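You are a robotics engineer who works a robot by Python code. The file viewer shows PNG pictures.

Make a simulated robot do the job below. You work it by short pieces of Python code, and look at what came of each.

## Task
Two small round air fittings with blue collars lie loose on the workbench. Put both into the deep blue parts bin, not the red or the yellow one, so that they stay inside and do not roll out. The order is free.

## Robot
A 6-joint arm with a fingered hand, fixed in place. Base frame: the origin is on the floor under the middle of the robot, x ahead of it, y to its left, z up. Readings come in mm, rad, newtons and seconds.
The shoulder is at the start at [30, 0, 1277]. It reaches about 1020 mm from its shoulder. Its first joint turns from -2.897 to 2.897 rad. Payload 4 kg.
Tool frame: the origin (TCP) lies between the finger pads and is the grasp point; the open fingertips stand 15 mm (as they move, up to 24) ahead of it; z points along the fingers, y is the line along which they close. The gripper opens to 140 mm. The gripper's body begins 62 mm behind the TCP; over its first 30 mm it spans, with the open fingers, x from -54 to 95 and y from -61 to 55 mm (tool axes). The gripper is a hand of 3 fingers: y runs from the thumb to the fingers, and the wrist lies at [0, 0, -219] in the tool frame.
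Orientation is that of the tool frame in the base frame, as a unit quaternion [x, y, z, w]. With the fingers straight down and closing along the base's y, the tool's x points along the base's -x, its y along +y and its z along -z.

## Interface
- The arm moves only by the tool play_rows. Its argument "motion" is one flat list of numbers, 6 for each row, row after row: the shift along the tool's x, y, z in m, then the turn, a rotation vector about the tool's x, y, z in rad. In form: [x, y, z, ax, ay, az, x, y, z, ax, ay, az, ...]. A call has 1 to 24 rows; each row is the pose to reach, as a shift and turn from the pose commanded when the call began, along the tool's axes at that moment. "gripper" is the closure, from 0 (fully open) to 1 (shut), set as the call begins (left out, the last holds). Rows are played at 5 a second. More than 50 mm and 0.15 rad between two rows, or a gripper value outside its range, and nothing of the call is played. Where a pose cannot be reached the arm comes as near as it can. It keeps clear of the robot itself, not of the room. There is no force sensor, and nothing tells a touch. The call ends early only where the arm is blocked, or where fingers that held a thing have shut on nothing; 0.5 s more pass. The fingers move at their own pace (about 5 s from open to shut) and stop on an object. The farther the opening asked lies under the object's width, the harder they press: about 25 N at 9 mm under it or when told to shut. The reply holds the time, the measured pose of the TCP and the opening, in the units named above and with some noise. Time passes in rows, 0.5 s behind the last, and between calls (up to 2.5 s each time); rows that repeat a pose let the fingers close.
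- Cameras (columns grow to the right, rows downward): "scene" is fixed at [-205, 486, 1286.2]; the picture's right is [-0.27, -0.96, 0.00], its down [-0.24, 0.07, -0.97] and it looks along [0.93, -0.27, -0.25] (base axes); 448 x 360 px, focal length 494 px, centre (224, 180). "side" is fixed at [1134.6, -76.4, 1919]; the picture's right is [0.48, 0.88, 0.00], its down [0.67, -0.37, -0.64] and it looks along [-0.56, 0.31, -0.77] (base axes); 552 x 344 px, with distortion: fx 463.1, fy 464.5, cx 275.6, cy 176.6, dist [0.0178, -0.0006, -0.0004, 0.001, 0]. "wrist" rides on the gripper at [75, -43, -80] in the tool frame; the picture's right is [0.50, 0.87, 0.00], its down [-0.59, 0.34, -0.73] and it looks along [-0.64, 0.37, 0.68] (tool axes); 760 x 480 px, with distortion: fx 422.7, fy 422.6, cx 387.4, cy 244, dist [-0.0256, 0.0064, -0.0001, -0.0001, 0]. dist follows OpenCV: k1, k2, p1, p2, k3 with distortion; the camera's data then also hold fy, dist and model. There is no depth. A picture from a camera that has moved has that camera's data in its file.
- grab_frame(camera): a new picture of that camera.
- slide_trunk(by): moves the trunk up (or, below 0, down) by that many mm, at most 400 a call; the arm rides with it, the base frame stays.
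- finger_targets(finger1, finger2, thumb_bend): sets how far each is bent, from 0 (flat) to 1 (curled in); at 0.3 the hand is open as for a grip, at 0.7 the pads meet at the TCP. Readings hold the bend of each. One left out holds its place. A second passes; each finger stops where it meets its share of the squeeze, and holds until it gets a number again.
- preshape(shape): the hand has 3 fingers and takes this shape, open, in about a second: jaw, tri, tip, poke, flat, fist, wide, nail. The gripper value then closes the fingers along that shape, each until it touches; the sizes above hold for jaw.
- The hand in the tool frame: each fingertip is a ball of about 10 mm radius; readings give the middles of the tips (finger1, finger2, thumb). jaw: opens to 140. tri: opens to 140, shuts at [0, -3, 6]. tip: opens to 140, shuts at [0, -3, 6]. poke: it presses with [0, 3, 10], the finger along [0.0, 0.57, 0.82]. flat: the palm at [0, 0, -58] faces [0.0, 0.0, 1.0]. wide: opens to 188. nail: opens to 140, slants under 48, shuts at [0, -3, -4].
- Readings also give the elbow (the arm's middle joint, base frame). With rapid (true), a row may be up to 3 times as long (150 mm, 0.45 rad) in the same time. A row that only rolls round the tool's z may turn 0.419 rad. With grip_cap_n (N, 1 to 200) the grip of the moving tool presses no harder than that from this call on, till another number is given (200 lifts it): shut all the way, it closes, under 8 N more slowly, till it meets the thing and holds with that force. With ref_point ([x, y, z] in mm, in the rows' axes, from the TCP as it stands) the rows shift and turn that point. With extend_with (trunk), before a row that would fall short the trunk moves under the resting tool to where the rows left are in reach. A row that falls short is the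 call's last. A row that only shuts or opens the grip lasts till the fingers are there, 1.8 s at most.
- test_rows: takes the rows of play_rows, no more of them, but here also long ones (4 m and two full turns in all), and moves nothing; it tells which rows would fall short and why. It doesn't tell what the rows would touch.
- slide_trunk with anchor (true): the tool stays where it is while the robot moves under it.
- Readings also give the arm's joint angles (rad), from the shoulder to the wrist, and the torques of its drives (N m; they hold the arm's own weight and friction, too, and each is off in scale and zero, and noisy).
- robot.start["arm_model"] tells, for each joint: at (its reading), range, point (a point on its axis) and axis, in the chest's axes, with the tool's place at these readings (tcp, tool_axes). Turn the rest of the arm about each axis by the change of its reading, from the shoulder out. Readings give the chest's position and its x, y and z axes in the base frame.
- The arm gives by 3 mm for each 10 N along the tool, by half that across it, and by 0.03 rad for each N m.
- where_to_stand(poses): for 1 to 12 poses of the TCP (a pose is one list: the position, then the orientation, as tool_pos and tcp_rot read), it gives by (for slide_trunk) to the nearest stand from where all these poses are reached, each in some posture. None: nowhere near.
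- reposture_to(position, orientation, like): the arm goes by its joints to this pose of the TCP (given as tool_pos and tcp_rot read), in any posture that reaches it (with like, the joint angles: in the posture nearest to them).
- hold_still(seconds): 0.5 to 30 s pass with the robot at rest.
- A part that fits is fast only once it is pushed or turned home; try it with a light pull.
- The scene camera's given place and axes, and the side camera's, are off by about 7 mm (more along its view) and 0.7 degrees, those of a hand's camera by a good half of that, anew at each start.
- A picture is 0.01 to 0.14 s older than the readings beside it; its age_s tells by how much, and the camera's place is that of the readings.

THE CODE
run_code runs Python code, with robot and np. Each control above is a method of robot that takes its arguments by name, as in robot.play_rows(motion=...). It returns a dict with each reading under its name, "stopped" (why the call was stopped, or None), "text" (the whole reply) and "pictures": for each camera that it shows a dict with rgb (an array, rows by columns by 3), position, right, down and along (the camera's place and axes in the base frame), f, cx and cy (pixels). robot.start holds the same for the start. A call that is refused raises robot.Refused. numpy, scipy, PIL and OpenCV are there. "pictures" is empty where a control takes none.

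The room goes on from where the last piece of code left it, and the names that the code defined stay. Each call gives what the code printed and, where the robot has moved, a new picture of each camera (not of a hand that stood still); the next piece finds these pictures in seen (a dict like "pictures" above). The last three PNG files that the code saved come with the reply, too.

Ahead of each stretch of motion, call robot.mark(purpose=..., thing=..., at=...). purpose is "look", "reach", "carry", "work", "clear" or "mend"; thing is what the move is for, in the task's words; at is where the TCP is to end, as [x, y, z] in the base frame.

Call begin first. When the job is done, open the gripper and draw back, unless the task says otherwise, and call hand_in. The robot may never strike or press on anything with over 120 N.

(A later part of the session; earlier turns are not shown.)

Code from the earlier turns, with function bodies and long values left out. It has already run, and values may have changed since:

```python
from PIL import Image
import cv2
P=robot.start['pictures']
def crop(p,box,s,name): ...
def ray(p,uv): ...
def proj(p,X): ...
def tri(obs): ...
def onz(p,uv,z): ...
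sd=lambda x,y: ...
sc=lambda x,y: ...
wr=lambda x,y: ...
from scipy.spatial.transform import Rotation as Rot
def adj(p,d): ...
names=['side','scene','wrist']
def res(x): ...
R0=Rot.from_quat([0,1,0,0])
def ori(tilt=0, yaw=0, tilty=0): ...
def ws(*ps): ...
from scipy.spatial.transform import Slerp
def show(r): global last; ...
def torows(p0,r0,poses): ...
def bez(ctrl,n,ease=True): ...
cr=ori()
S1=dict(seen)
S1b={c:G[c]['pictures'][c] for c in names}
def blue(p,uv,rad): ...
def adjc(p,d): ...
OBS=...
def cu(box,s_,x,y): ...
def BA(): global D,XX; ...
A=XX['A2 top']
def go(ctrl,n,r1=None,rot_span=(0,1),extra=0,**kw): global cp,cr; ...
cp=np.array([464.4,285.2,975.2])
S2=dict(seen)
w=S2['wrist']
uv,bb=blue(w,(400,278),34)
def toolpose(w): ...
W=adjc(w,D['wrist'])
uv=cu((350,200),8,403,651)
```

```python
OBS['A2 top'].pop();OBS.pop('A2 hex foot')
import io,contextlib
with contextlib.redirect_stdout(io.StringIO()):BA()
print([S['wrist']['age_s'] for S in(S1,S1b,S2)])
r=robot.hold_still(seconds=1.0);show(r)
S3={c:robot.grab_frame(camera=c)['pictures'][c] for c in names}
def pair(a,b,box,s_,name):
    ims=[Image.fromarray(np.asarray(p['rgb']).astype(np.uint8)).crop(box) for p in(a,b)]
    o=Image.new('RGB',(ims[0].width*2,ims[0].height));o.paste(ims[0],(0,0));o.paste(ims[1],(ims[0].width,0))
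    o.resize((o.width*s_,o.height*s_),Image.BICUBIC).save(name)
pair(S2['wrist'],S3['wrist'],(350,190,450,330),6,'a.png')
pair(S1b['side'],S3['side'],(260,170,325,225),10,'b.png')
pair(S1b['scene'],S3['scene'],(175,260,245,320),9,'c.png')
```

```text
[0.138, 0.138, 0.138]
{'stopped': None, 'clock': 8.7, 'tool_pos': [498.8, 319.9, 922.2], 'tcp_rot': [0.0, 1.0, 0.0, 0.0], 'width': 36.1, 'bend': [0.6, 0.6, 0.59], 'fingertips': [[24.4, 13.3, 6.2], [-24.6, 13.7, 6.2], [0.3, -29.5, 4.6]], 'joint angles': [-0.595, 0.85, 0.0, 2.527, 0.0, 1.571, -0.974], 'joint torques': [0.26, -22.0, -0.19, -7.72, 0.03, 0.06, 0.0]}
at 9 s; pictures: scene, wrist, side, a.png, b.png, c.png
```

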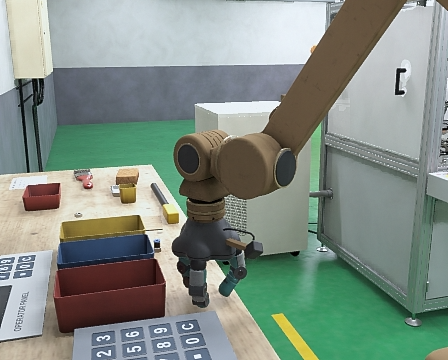

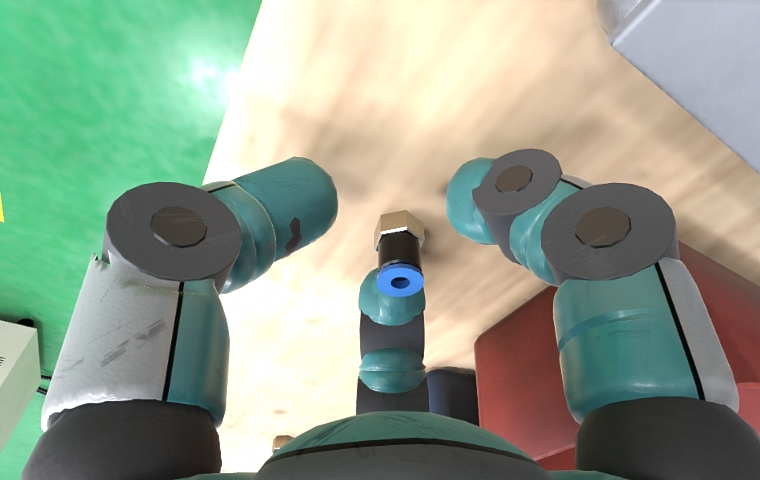

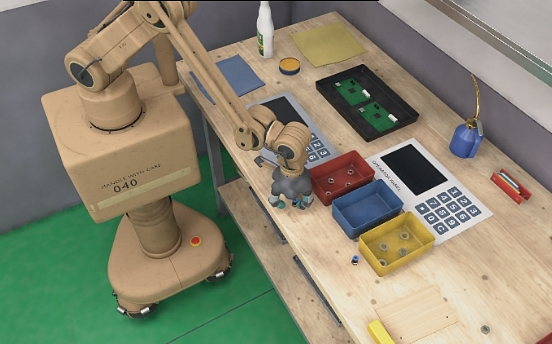

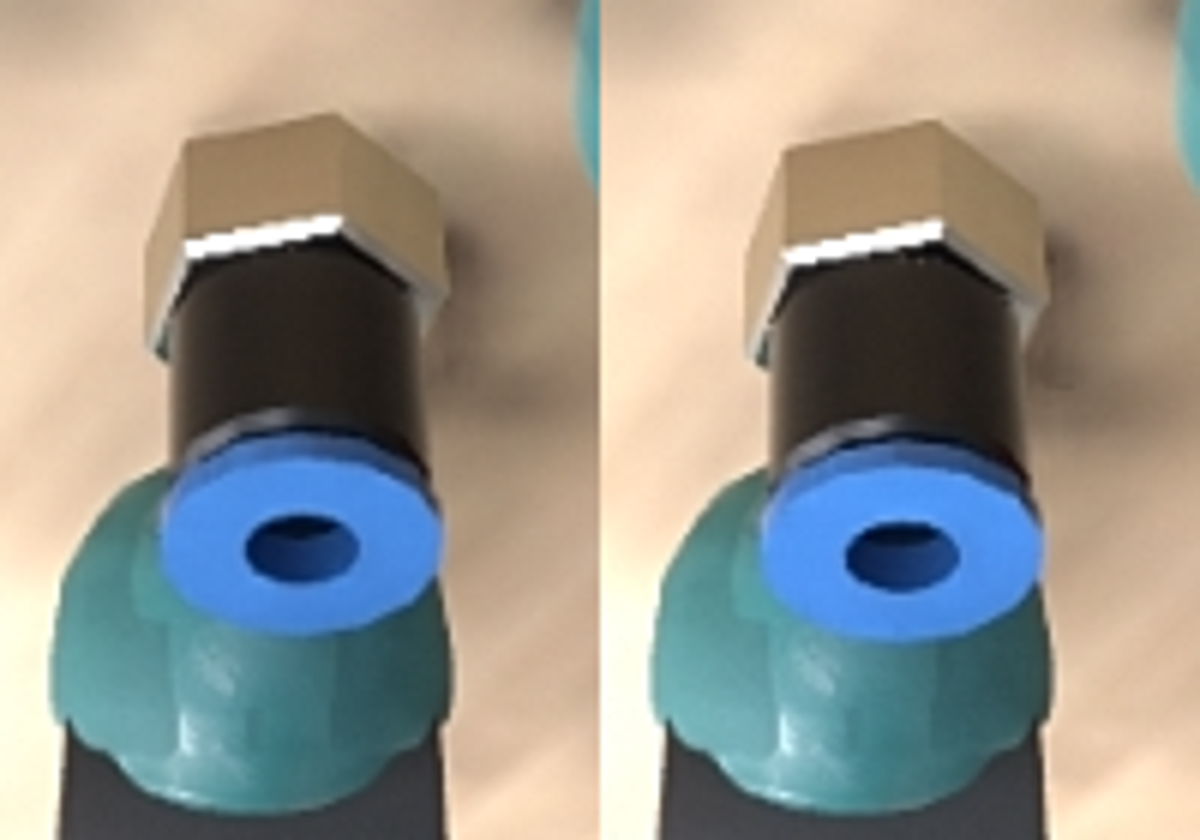

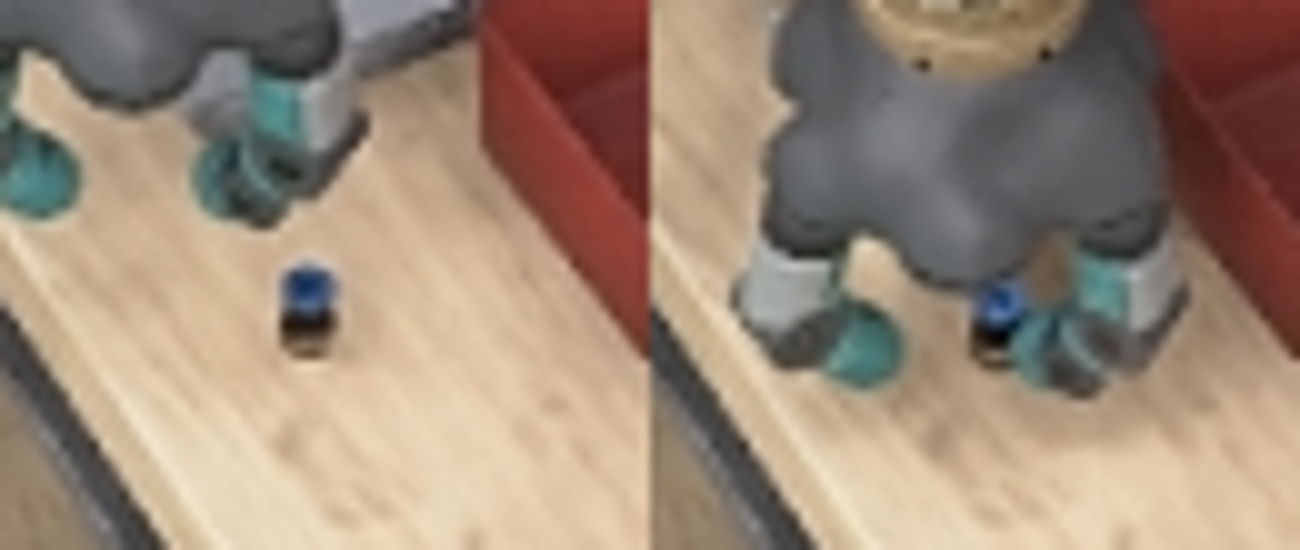

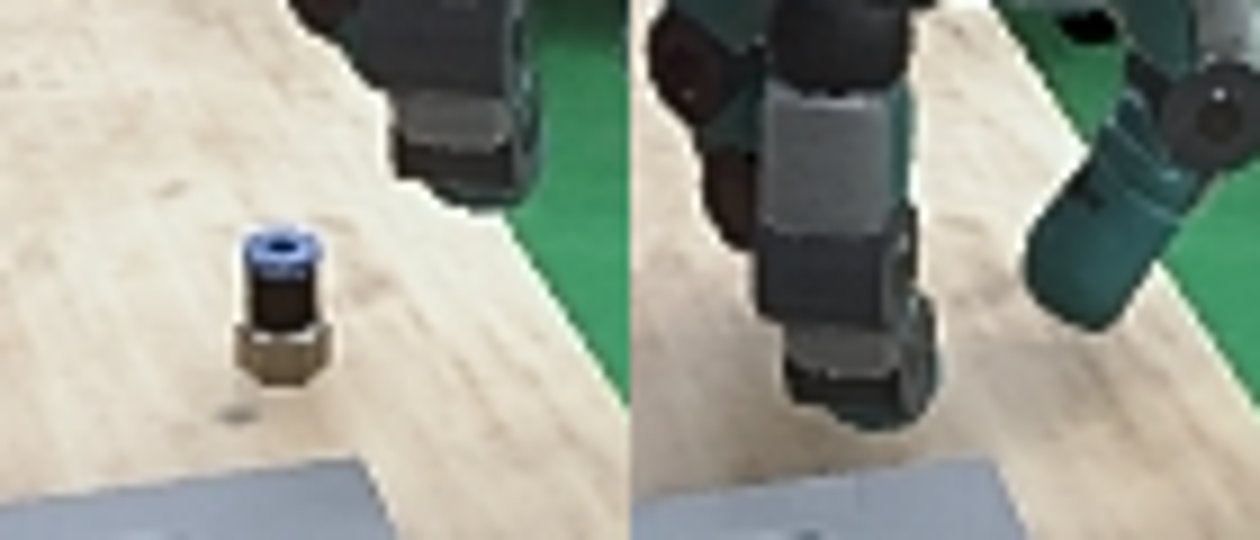

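```python
w=S3['wrist'];print(toolpose(w)[0])
OBS['A3 top']=[('wrist',w,cu((350,190),6,902-600,557),2.0),('side',S3['side'],cu((260,170),10,1002-650,298),.5)]
a2=OBS.pop('A2 top')
BA()
print(onz(adjc(S3['side'],D['side']),OBS['A3 top'][1][2],XX['A top'][2]),onz(adjc(w,D['wrist']),OBS['A3 top'][0][2],XX['A top'][2]))
crop(S1b['wrist'],(510,50,600,140),8,'a.png');crop(w,(570,0,660,90),8,'b.png');crop(P['wrist'],(610,80,655,125),16,'c.png')
```

```text
[499.54435588 317.35864293 923.27961757]
7.652195574787383 {'side': array([-0.0064,  0.298 , -1.1882, -0.0043, -0.0009,  0.0022]), 'scene': array([-1.4429, -0.5027, -2.6127, -0.0018, -0.0029,  0.0045]), 'wrist': array([-0.5737, -0.3743,  0.4104, -0.001 ,  0.0039,  0.0016])}
A top [464.6 289.  924.9] [2.8 2.6 2.7]
B top [729.9 365.5 924.9] [3.2 2.8 2.9]
blue near-left [583.8 391.4 959.9] [3.1 2.8 2.9]
blue near-right [676.8 391.8 961.1] [3.3 2.9 3. ]
blue far-left [579.7 546.7 960.4] [3.7 2.9 3.1]
blue far-right [676.7 547.5 960.6] [3.5 3.  3.2]
yel near-left [703.1 391.6 959.9] [3.3 2.9 3.1]
yel near-right [794.6 391.  961. ] [3.4 3.  3.3]
yel far-left [701.3 547.4 958.5] [3.5 3.  3.2]
yel far-right [796.  547.  960.1] [3.6 3.2 3.4]
red near-right [557.9 392.2 960.5] [3.  2.7 2.8]
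red near-left [464.5 390.3 960.1] [3.5 2.7 2.9]
knot1 [486.9 331.3 901.4] [2.9 2.7 2.8]
knot2 [685.  345.4 901.6] [3.1 2.8 3. ]
A3 top [508.9 326.6 926.5] [2.9 2.6 2.9]
[508.1889734  326.48717261 924.90386196] [510.71214442 327.9398258  924.90386196]
at 9 s; pictures: a.png, b.png, c.png
```

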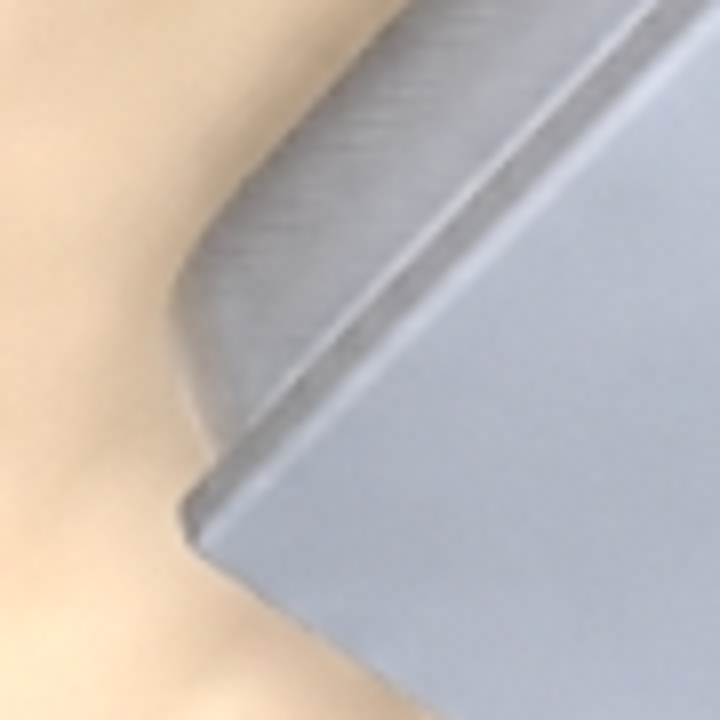

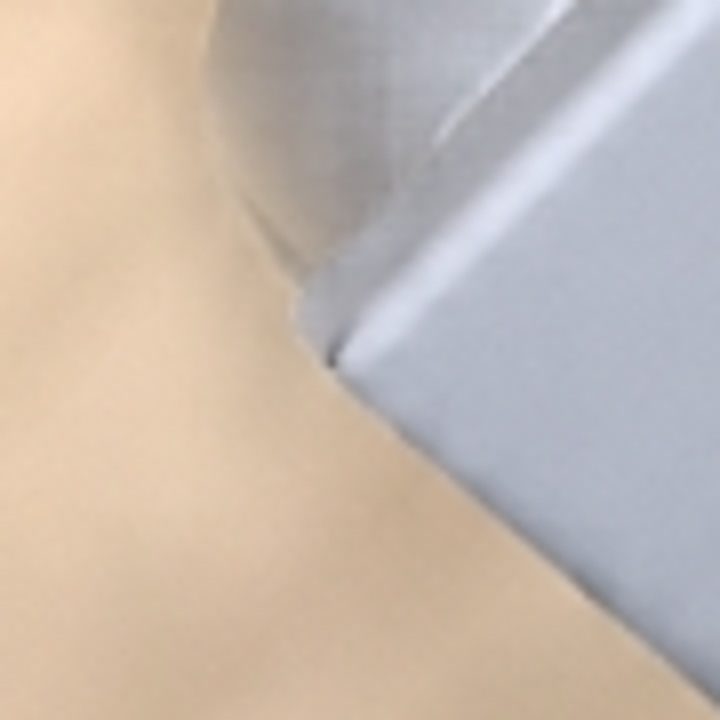

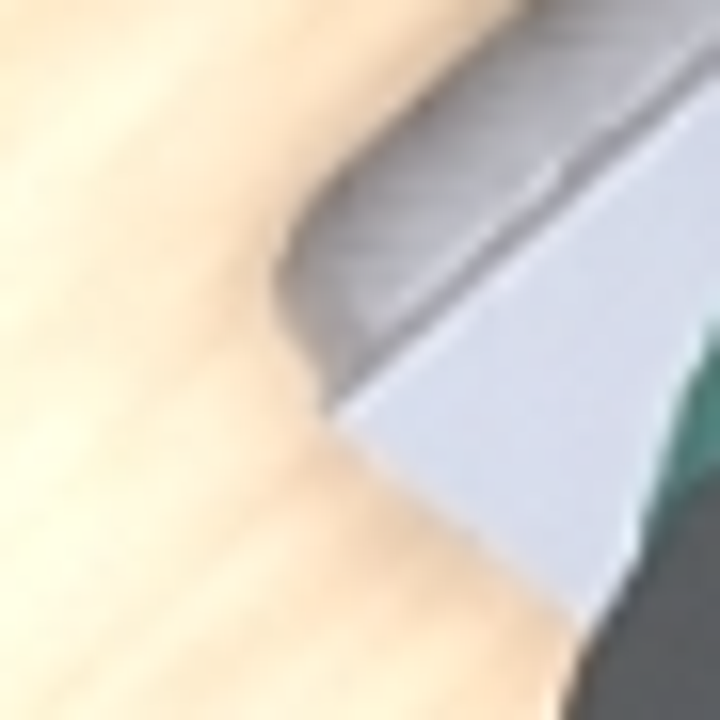

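```python
OBS['panel']=[('wrist',S1b['wrist'],cu((510,50),8,199,549),1.5),('wrist',w,cu((570,0),8,333,367),2.5),('wrist',P['wrist'],cu((610,80),16,328,416),.8),('scene',S1b['scene'],cu((175,260),9,357,456),.5)]
BA()
A=XX['A3 top'];t=toolpose(w)[0]
d=np.array([A[0]-t[0],A[1]-t[1],-1.0]);print(d)
assert np.linalg.norm(d[:2]-[9.2,9.1])<3.5
robot.mark(purpose='reach',thing='near air fitting with blue collar',at=[float(x) for x in cp+d])
r=go([cp+d],3)
r=robot.play_rows(motion=[0.]*6,gripper=1.0,grip_cap_n=10);show(r)
```

```text
9.98683376198069 {'side': array([ 0.1072,  0.4869, -2.812 , -0.0045,  0.0002,  0.0014]), 'scene': array([-2.5496, -0.2153, -2.4497, -0.0006, -0.0025,  0.0074]), 'wrist': array([-0.5151, -0.8693,  0.2185, -0.0049,  0.0032,  0.0027])}
A top [466.  290.  925.1] [2.5 2.6 2.7]
B top [731.9 366.2 925.8] [2.7 2.7 2.9]
blue near-left [585.4 392.3 960.6] [2.8 2.7 2.9]
blue near-right [678.5 392.6 962. ] [2.9 2.8 3. ]
blue far-left [581.5 547.7 961.4] [3.3 2.9 3.1]
blue far-right [678.5 548.4 961.9] [3.  3.  3.1]
yel near-left [704.9 392.4 960.9] [2.9 2.9 3. ]
yel near-right [796.5 391.7 962.2] [3.  3.  3.2]
yel far-left [703.1 548.3 959.8] [3.  3.  3.1]
yel far-right [798.  547.8 961.7] [3.1 3.2 3.3]
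red near-right [559.4 393.1 961. ] [2.7 2.7 2.8]
red near-left [466.  391.2 960.5] [3.2 2.7 2.9]
knot1 [488.5 332.4 901.7] [2.6 2.6 2.8]
knot2 [686.9 346.3 902.4] [2.7 2.7 2.9]
A3 top [509.9 327.4 925.6] [2.8 2.6 2.8]
panel [431.5 325.6 922.8] [2.4 2.5 2.7]
[10.40545821 10.03020964 -1.        ]
{'stopped': None, 'clock': 9.7, 'tool_pos': [509.2, 327.7, 922.0], 'tcp_rot': [0.0, 1.0, 0.0, 0.0], 'width': 36.1, 'bend': [0.6, 0.6, 0.59], 'fingertips': [[25.4, 14.2, 5.3], [-24.6, 13.7, 6.2], [0.3, -29.5, 4.6]], 'joint angles': [-0.6, 0.876, 0.0, 2.499, 0.0, 1.571, -0.97], 'joint torques': [0.05, -22.93, -0.17, -7.31, 0.13, -0.1, 0.02]}
{'stopped': None, 'clock': 11.3, 'tool_pos': [509.1, 327.7, 922.3], 'tcp_rot': [0.0, 1.0, 0.0, 0.0], 'width': 12.5, 'bend': [0.67, 0.68, 0.66], 'fingertips': [[12.0, 7.3, 7.1], [-13.2, 6.5, 8.7], [0.3, -15.1, 5.2]], 'joint angles': [-0.6, 0.874, 0.0, 2.499, 0.0, 1.571, -0.97], 'joint torques': [0.35, -22.43, -0.22, -7.54, -0.03, 0.02, -0.05]}
at 11 s; pictures: scene, wrist, side
```

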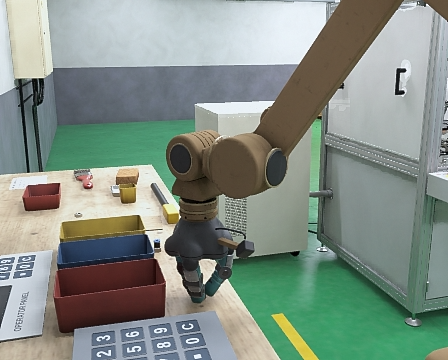

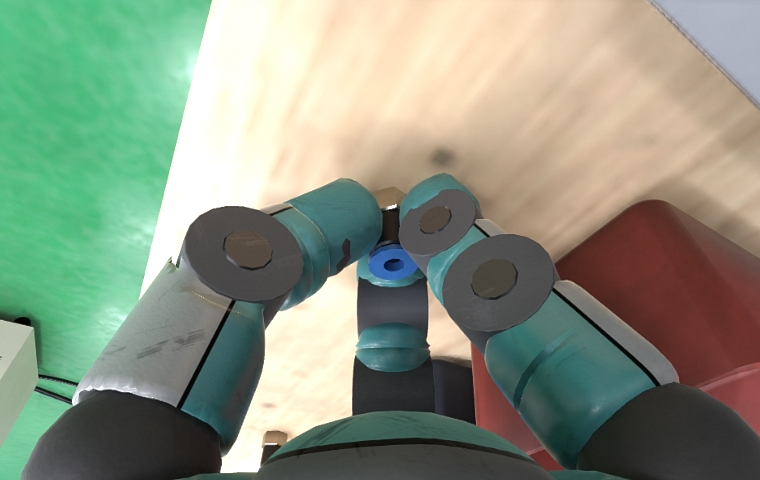

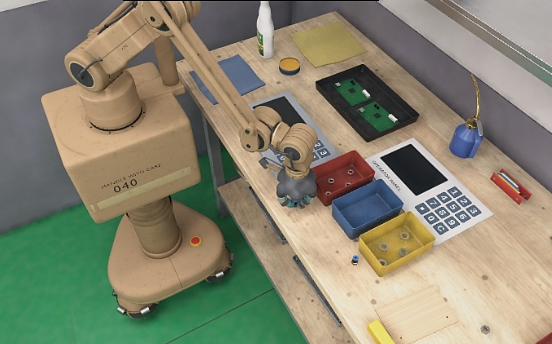

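```python
S4=dict(seen)
def toolray(w,uv):
    t,R=toolpose(w);o,v=ray(adjc(w,D['wrist']),np.array(uv,float));return R.inv().apply(o-t),R.inv().apply(v)
def onplane(w,uv,rad,off):
    o,v=toolray(w,uv);rad=np.array(rad,float);n=np.cross([0,0,1],rad)
    if n@o<0:n=-n
    X=o+v*(off-n@o)/(n@v);return np.round([X@rad,X[2]],1)
th=[0,-1,0];f1=[.866,.5,0]
for off in(10.5,12):
    print(off,'open36 thumb kn',onplane(S3['wrist'],(179,227),th,off),'edge',onplane(S3['wrist'],(106,222),th,off),'f1 kn',onplane(S3['wrist'],(603,228),f1,off),'edge',onplane(S3['wrist'],(676,225),f1,off),'dip',onplane(S3['wrist'],(514,179),f1,off),'base out',onplane(S3['wrist'],(42,425),th,off))
    print(off,'shut thumb kn',onplane(S4['wrist'],(248,250),th,off),'edge',onplane(S4['wrist'],(184,243),th,off),'f1 kn',onplane(S4['wrist'],(494,279),f1,off),'edge',onplane(S4['wrist'],(554,272),f1,off),'dip',onplane(S4['wrist'],(435,219),f1,off),'base out',onplane(S4['wrist'],(73,400),th,off))
crop(S4['scene'],(155,205,265,315),9,'a.png')
# width of finger2 at knuckle
for S,wpx,rr in((S3,70,50),(S4,83,33)):
    X=np.array([-.866*(rr-8),.5*(rr-8),-26]);print('finger width',wpx*((X-[75,-43,-80])@np.array([-.637,.367,.678]))/422.7)
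```

```text
10.5 open36 thumb kn [ 49.3 -26.3] edge [ 59.6 -30.3] f1 kn [ 49.9 -26.9] edge [ 59.8 -31.2] dip [38.  -5.9] base out [ 53.9 -61.7]
10.5 shut thumb kn [ 36.8 -26.3] edge [ 47.5 -29.4] f1 kn [ 29.  -30.2] edge [ 39.6 -32.8] dip [18.6 -8.5] base out [ 52.1 -58.3]
12 open36 thumb kn [ 49.2 -27.6] edge [ 59.2 -31.4] f1 kn [ 49.7 -28.1] edge [ 59.5 -32.3] dip [38.1 -7.6] base out [ 53.7 -62.1]
12 shut thumb kn [ 37.  -27.5] edge [ 47.4 -30.5] f1 kn [ 29.3 -31.3] edge [ 39.7 -33.9] dip [ 19.1 -10.2] base out [ 51.9 -58.8]
finger width 21.701153252898038
finger width 23.27741577951266
at 11 s; pictures: a.png
```

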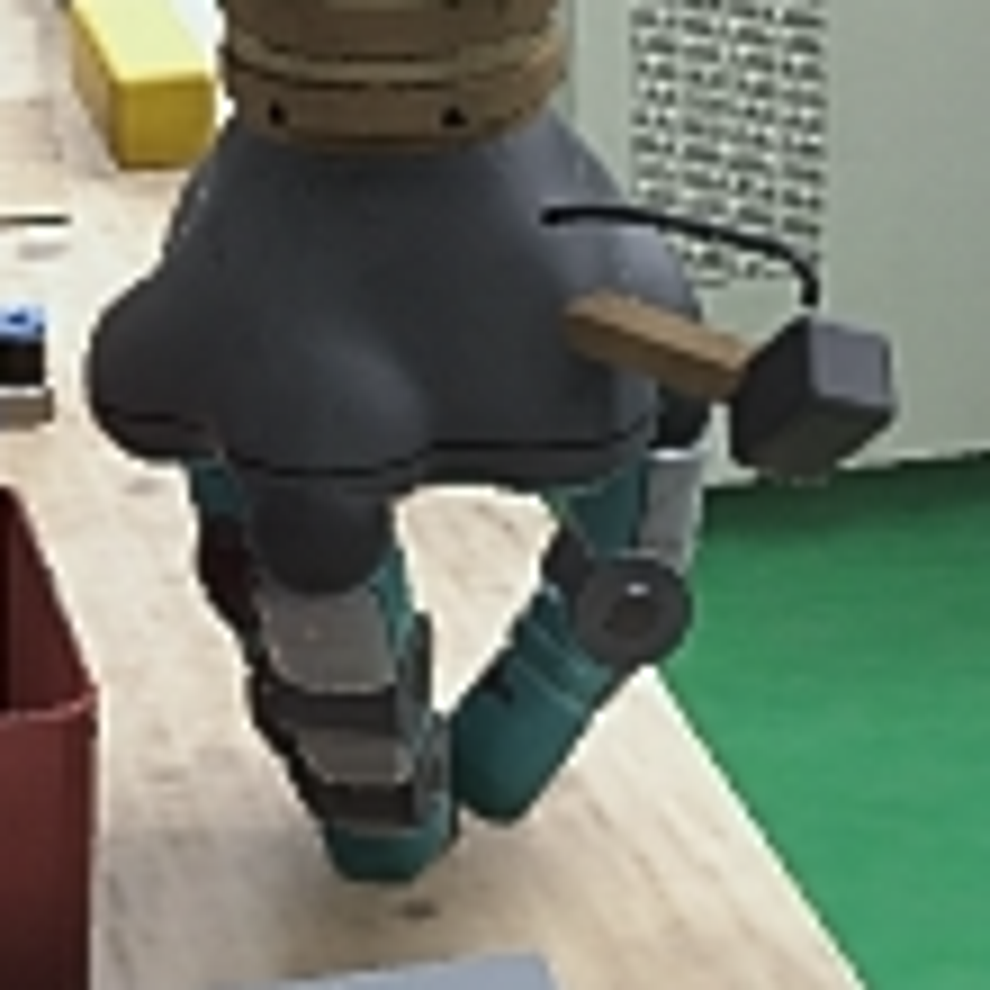

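```python
def handpts(wd,held=False):
    rt=10+wd/2;rk=np.interp(wd,[12,20,36],[37,41,50]);S=[]
    for a in(-90,30,150):
        e=np.array([np.cos(np.radians(a)),np.sin(np.radians(a)),0])
        ch=[e*rt+[0,0,6],e*(rt+.42*(rk-rt)+1)+[0,0,-7],e*rk+[0,0,-27],e*41+[0,0,-64]];rr=[10.5,12,12.5,13]
        for i in range(3):
            for t in np.linspace(0,1,6):S.append(list(ch[i]*(1-t)+ch[i+1]*t)+[rr[i]*(1-t)+rr[i+1]*t])
    for a in range(0,360,15):S.append([43*np.cos(np.radians(a)),43*np.sin(np.radians(a)),-72,13])
    S.append([80,-46,-85,20])
    if held:S.append([0,0,15,9])
    return np.array(S)
def walls(x0,x1,y0=390.5,y1=549,z=962):
    return [([x0,y0,900],[x1,y0+2,z]),([x0,y1-2,900],[x1,y1,z]),([x0,y0,900],[x0+2,y1,z]),([x1-2,y0,900],[x1,y1,z])]
BOX=walls(463,562)+walls(581,681)+walls(700,800)
def clear(p,R,S):
    c=R.apply(S[:,:3])+p
    return min((np.linalg.norm(c-np.clip(c,a,b),axis=1)-S[:,3]).min() for a,b in BOX),(c[:,2]-S[:,3]).min()-902
def chk(ctrl,n,r1,S,rot_span=(0,1)):
    ps,u=bez([cp]+list(ctrl),n);sl=Slerp([0,1],Rot.concatenate([cr,r1]))
    print([round(float(clear(p,sl(float(np.clip((x-rot_span[0])/(rot_span[1]-rot_span[0]),0,1))),S)[0])) for p,x in zip(ps,u)])
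print(cp,toolpose(S4['wrist'])[0])
cp=toolpose(S4['wrist'])[0]
ctrl=[[cp[0],cp[1],1010],[550,355,1040],[639,452,1035],[639,452,995]]
chk(ctrl,14,ori(0,30),handpts(13,True),(.15,.9))
robot.mark(purpose='carry',thing='near air fitting with blue collar',at=[639,452,927])
r=go(ctrl,14,ori(0,30),(.15,.9))
```

```text
[509.10545821 327.23020964 921.5       ] [508.92288017 326.81835209 921.09188335]
[31, 32, 35, 36, 36, 38, 37, 38, 40, 44, 45, 44, 37, 31]
{'stopped': None, 'clock': 15.0, 'tool_pos': [639.9, 451.3, 996.8], 'tcp_rot': [-0.259, 0.966, -0.002, 0.001], 'width': 12.6, 'bend': [0.67, 0.68, 0.66], 'fingertips': [[12.0, 7.3, 7.1], [-11.9, 6.9, 6.6], [0.3, -15.1, 5.2]], 'joint angles': [-0.639, 1.182, 0.0, 1.868, -0.005, 1.569, -1.457], 'joint torques': [0.44, -29.41, 0.15, -10.79, -0.01, -0.08, -0.07]}
at 15 s; pictures: scene, wrist, side
```

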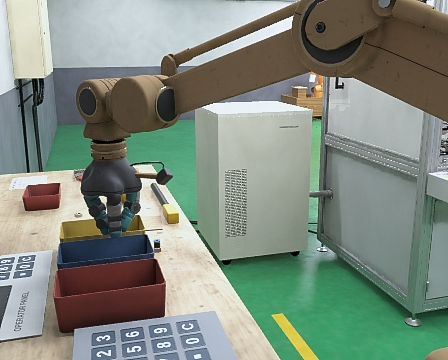

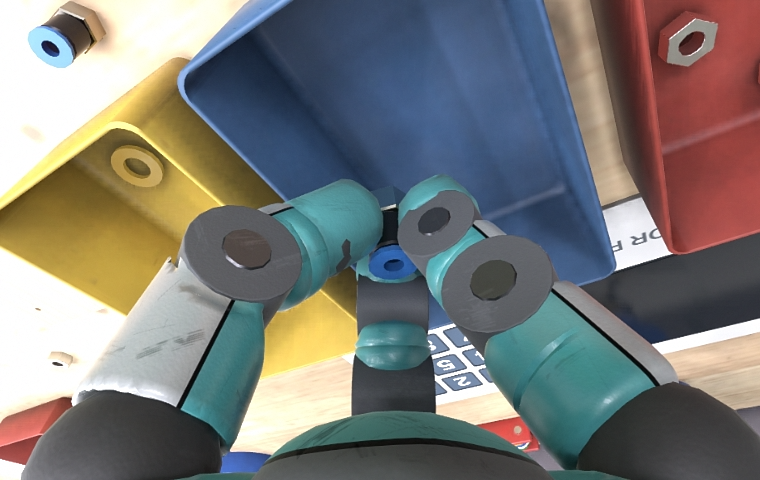

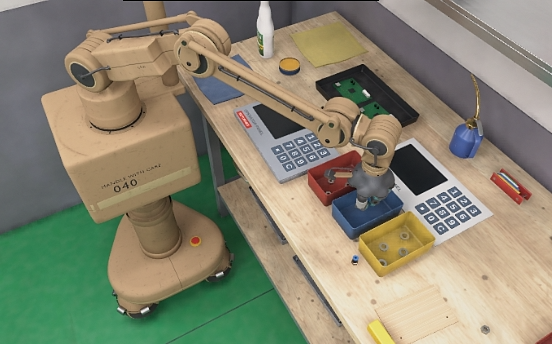

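```python
S5=dict(seen);w=S5['wrist'];print(toolpose(w)[0])
crop(w,(10,0,120,80),8,'a.png')
OBS['B top'].append(('wrist',w,np.array([50.,47.]),2.0))
BA()
W=adjc(w,D['wrist'])
im=cv2.resize(np.asarray(w['rgb']).astype(np.uint8),None,fx=2,fy=2,interpolation=cv2.INTER_CUBIC)
def poly(im,W,pts3,col,s_=2):
    for a,b in zip(pts3,pts3[1:]+pts3[:1]):
        L=np.linspace(a,b,30);L=L[((L-W['position'])@W['along'])>40]
        if len(L)>1:cv2.polylines(im,[np.round((proj(W,L)+.5)*s_).astype(np.int32)],False,col,1)
for x0,x1 in((463,562),(581,681),(700,800)):
    poly(im,W,[[x0,390.5,961.5],[x1,390.5,961.5],[x1,549,961.5],[x0,549,961.5]],(0,255,0))
Image.fromarray(im).save('b.png')
```

```text
[639.69338623 449.93053842 996.09868667]
11.360991723543046 {'side': array([-0.376 ,  0.1662, -1.9534, -0.0037, -0.0012,  0.0013]), 'scene': array([-0.6011,  0.2851, -4.4147, -0.0012, -0.003 ,  0.007 ]), 'wrist': array([-0.3177, -2.6785, -1.8985, -0.0042,  0.0037,  0.0023])}
A top [463.2 289.  924.8] [1.8 1.9 2.7]
B top [729.1 365.4 925.2] [2.1 2.  2.9]
blue near-left [582.6 391.4 960.2] [2.2 2.1 2.9]
blue near-right [675.8 391.7 961.5] [2.3 2.2 3. ]
blue far-left [578.6 546.8 960.9] [2.7 2.2 3.1]
blue far-right [675.7 547.6 961.4] [2.4 2.3 3.1]
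yel near-left [702.2 391.6 960.4] [2.3 2.2 3. ]
yel near-right [793.9 390.9 961.6] [2.5 2.3 3.2]
yel far-left [700.3 547.5 959.3] [2.4 2.3 3.1]
yel far-right [795.2 547.  961.1] [2.6 2.5 3.3]
red near-right [556.7 392.2 960.7] [2.1 2.  2.8]
red near-left [463.2 390.3 960.2] [2.6 2.1 2.9]
knot1 [485.6 331.4 901.3] [1.8 1.9 2.7]
knot2 [684.1 345.5 901.9] [2.1 2.  2.9]
A3 top [507.4 326.2 925.6] [2.2 1.9 2.8]
panel [428.9 324.6 922.4] [1.6 1.9 2.7]
at 15 s; pictures: a.png, b.png
```

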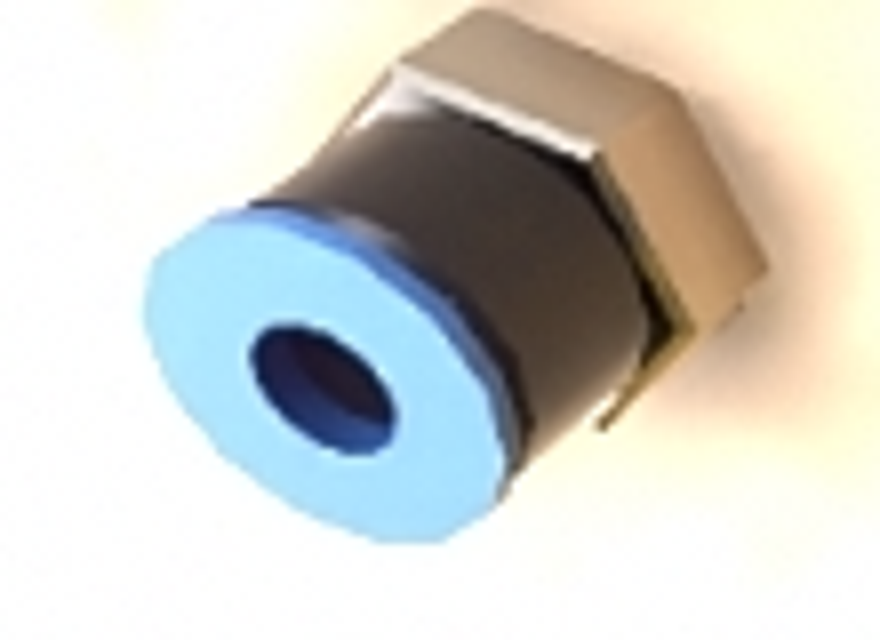

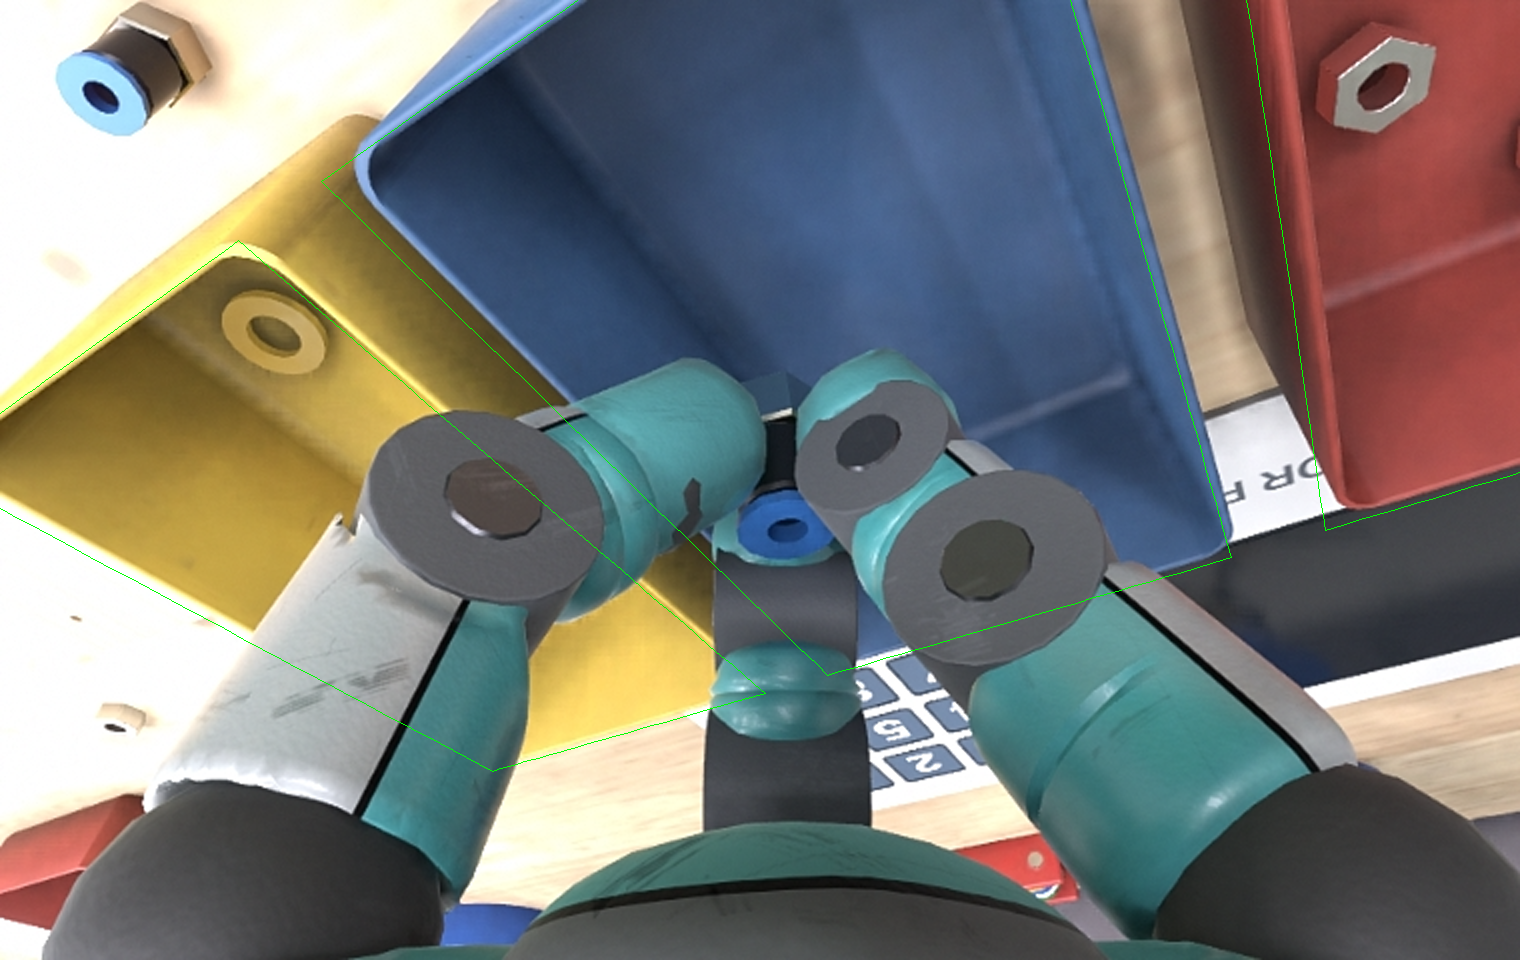

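```python
OBS['B top'][-1]=('wrist',w,cu((10,0),8,324,388),1.5)
with contextlib.redirect_stdout(io.StringIO()):BA()
W=adjc(w,D['wrist'])
for Wc in(W,w):
  for z in(959,961):
    print(z,[onz(Wc,np.array(q)/2-.5,z).round(1)[:2].tolist() for q in[(385,205),(580,395),(1070,0),(1213,500),(585,0),(390,133),(1190,556)]])
print('yellow outer',[onz(W,np.array(q)/2-.5,961).round(1) for q in[(0,405),(215,252)]],XX['B top'])
o,v=toolray(w,(393.3,264));print(o+v*(-4-o[2])/v[2])
crop(S5['side'],(320,160,420,250),10,'a.png')
```

```text
959 [[677.3, 398.3], [676.1, 442.5], [580.4, 421.7], [580.6, 530.3], [633.4, 391.4], [668.0, 391.0], [588.3, 547.7]]
961 [[675.9, 397.9], [674.7, 441.3], [580.6, 420.9], [580.9, 527.6], [632.7, 391.1], [666.8, 390.7], [588.4, 544.7]]
959 [[679.7, 400.7], [678.3, 444.9], [582.3, 424.2], [582.7, 532.3], [635.4, 393.7], [670.3, 393.3], [590.3, 549.4]]
961 [[678.2, 400.2], [676.9, 443.7], [582.5, 423.3], [582.9, 529.6], [634.8, 393.4], [669.1, 393.0], [590.4, 546.5]]
yellow outer [array([769. , 389.5, 961. ]), array([705., 390., 961.])] [728.90522031 365.7051181  925.17256212]
[ 0.55825363  1.9575451  -4.        ]
at 15 s; pictures: a.png
```

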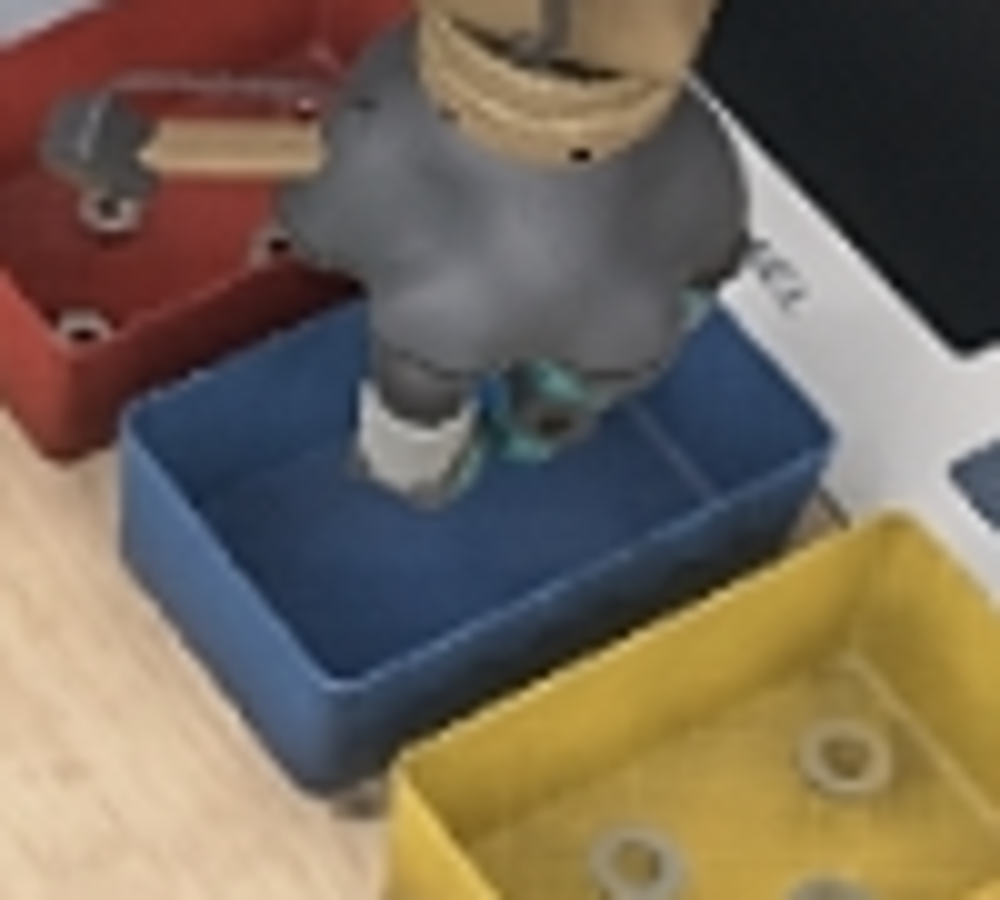

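```python
BOX=walls(460,560,389.5)+walls(579,679,389.5)+walls(698,798,389.5)
cp=toolpose(w)[0]
tgt=np.array([636.5,452,925.5])
print(clear(tgt,cr,handpts(13)),clear(tgt,cr,handpts(20)))
r=go([[636.5,452,975],tgt],7)
```

```text
(np.float64(4.699999999999955), np.float64(7.0)) (np.float64(1.9000000000000004), np.float64(7.0))
{'stopped': None, 'clock': 16.9, 'tool_pos': [635.8, 454.0, 925.6], 'tcp_rot': [-0.259, 0.966, -0.002, 0.001], 'width': 11.8, 'bend': [0.68, 0.68, 0.66], 'fingertips': [[13.2, 8.1, 8.7], [-11.3, 6.2, 7.4], [-0.3, -16.5, 4.1]], 'joint angles': [-0.644, 1.285, 0.0, 1.983, -0.003, 1.569, -1.45], 'joint torques': [0.4, -28.33, -0.29, -9.57, 0.04, 0.23, 0.01]}
at 17 s; pictures: scene, wrist, side
```

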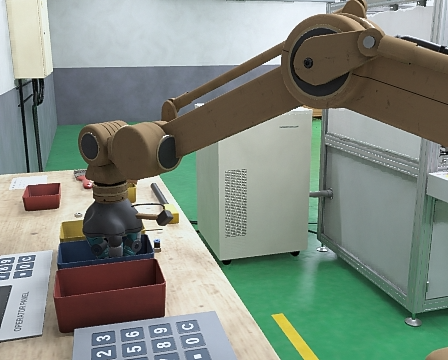

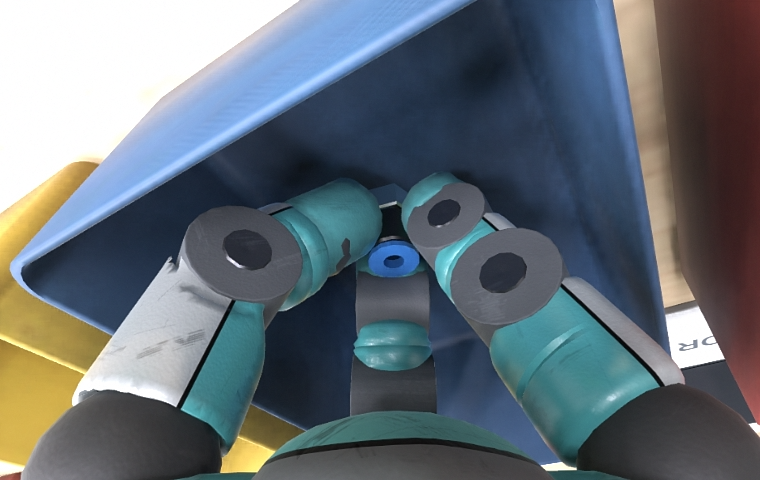

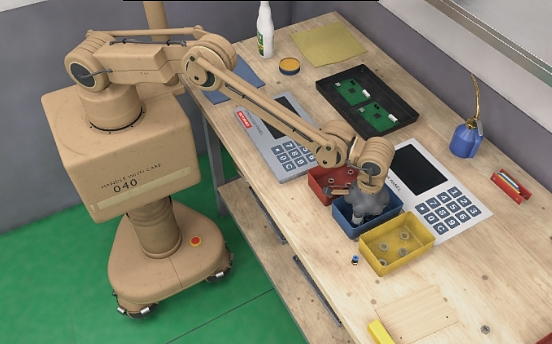

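```python
S6=dict(seen);w=S6['wrist'];W=adjc(w,D['wrist']);print(toolpose(w)[0])
print([onz(W,np.array(q,float),960.5).round(1)[:2].tolist() for q in[(30,287),(110,333),(22,265),(472,0),(612,0),(665,320)]])
robot.mark(purpose='clear',thing='near air fitting with blue collar',at=[636.5,452,995])
r=robot.play_rows(motion=[0.]*6,gripper=0.857);show(r)
```

```text
[635.48074208 454.7275151  926.03653735]
[[676.2, 397.3], [678.1, 414.4], [670.9, 393.2], [590.2, 393.1], [578.3, 399.9], [578.2, 466.2]]
{'stopped': None, 'clock': 18.0, 'tool_pos': [636.6, 454.2, 923.8], 'tcp_rot': [-0.259, 0.966, -0.002, 0.001], 'width': 21.9, 'bend': [0.7, 0.61, 0.64], 'fingertips': [[18.1, 9.7, 3.1], [-13.9, 7.8, 7.7], [-0.2, -19.3, 5.3]], 'joint angles': [-0.644, 1.286, 0.0, 1.984, -0.005, 1.569, -1.45], 'joint torques': [-0.1, -29.78, -0.22, -10.75, 0.02, -0.06, -0.01]}
at 18 s; pictures: scene, wrist, side
```

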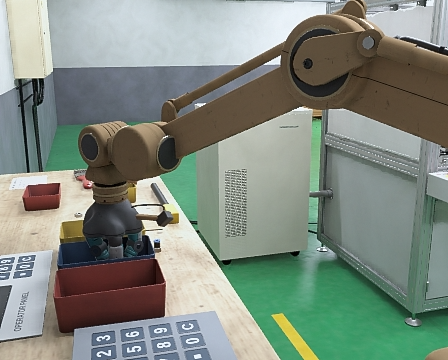

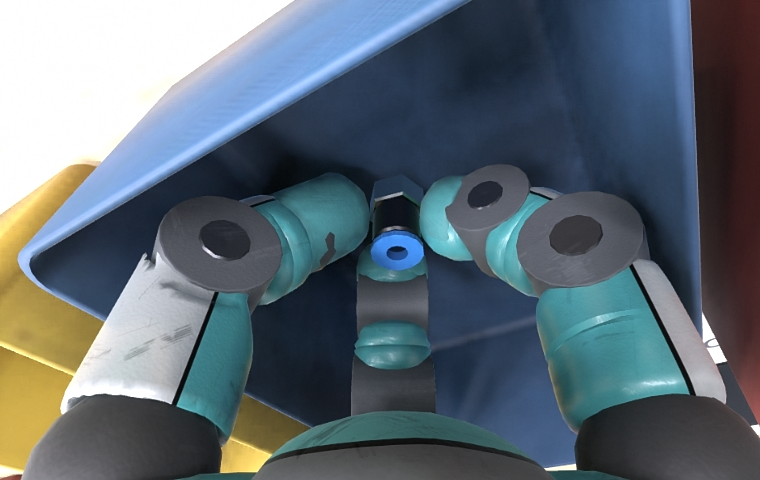

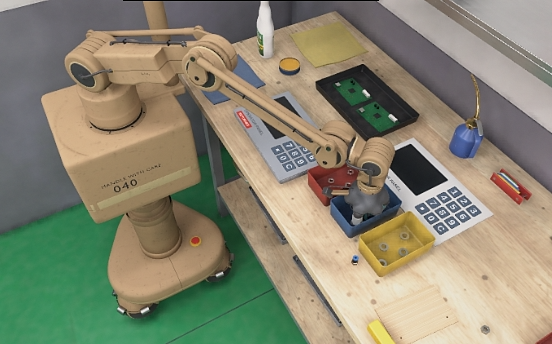

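```python
S7=dict(seen);w=S7['wrist'];W=adjc(w,D['wrist']);print(toolpose(w)[0])
print([onz(W,np.array(q,float),960.5).round(1)[:2].tolist() for q in[(40,284),(103,318),(29,262),(470,0),(690,0),(700,320)]])
print('f1 kn',onplane(w,(576,235),f1,11),onplane(w,(646,232),f1,11),'thumb',onplane(w,(226,238),th,11))
print(onz(W,np.array([397.,252]),927.5))
pair(P['side'],S7['side'],(300,140,440,280),5,'a.png')
pair(P['scene'],S7['scene'],(45,195,185,335),5,'b.png')
```

```text
[635.19526924 453.72546304 924.04916265]
[[669.9, 395.8], [670.2, 407.8], [665.4, 391.7], [590.1, 391.4], [572.1, 401.5], [572.6, 464.7]]
f1 kn [ 47.3 -25. ] [ 57.8 -29.4] thumb [ 42.2 -23.3]
[630.68446814 451.7993692  927.5       ]
at 18 s; pictures: a.png, b.png
```

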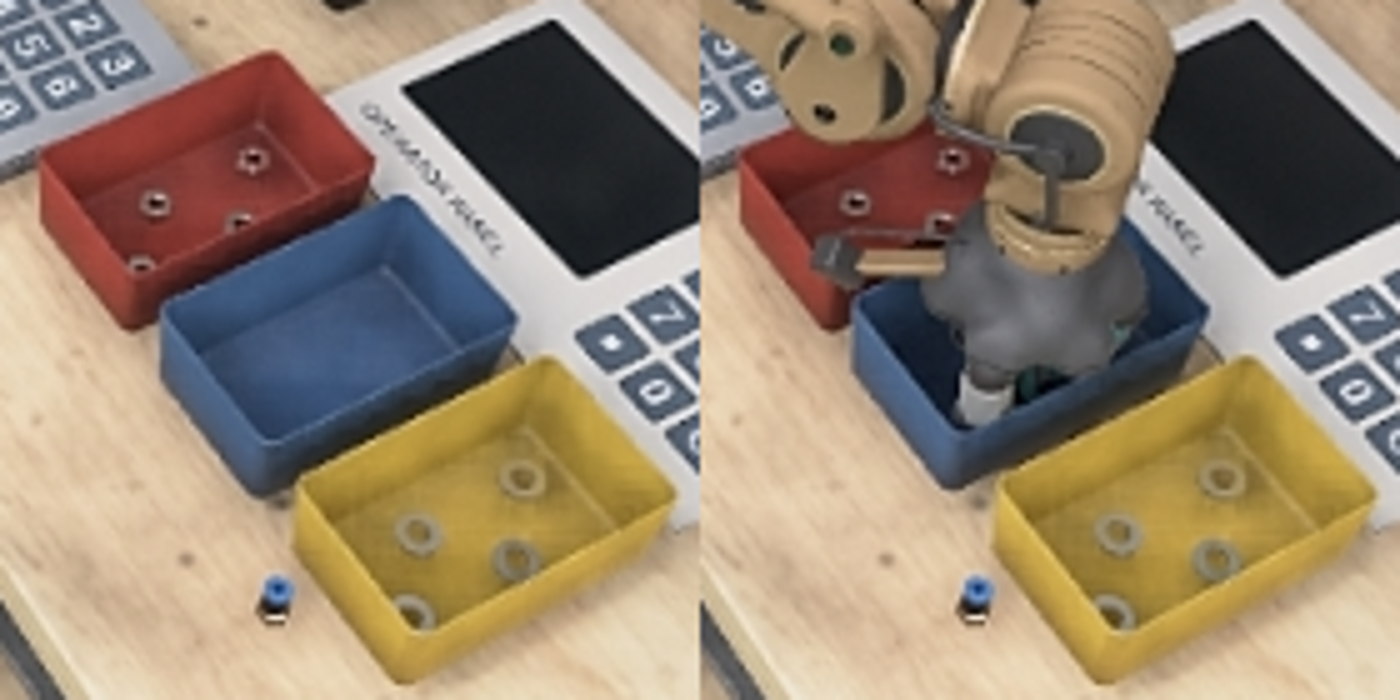

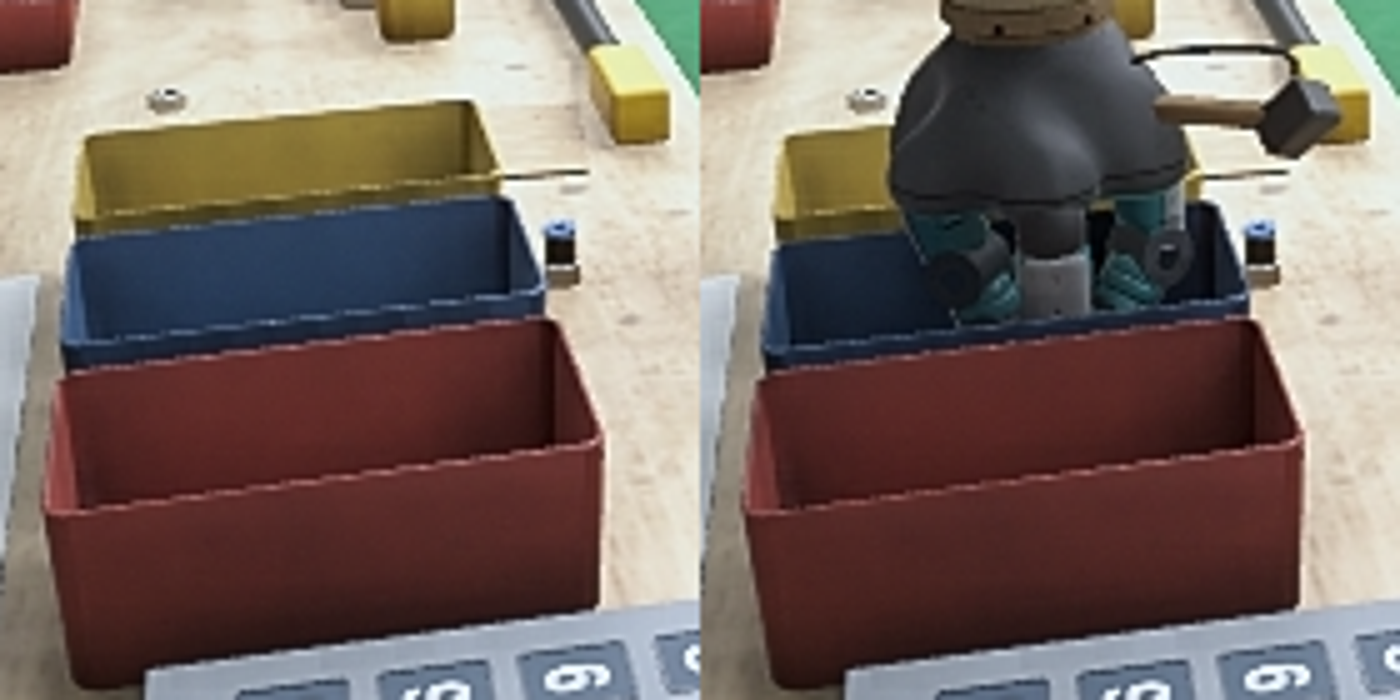

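```python
r=go([cp+[-0.5,0,22]],4)
```

```text
{'stopped': None, 'clock': 19.3, 'tool_pos': [637.5, 454.5, 948.1], 'tcp_rot': [-0.259, 0.966, -0.002, 0.001], 'width': 20.9, 'bend': [0.69, 0.68, 0.64], 'fingertips': [[18.2, 10.0, 4.9], [-16.6, 9.8, 6.6], [-0.3, -20.5, 4.6]], 'joint angles': [-0.644, 1.248, 0.0, 1.951, -0.005, 1.571, -1.45], 'joint torques': [-0.09, -29.18, -0.06, -10.14, 0.06, -0.03, 0.04]}
at 19 s; pictures: scene, wrist, side
```

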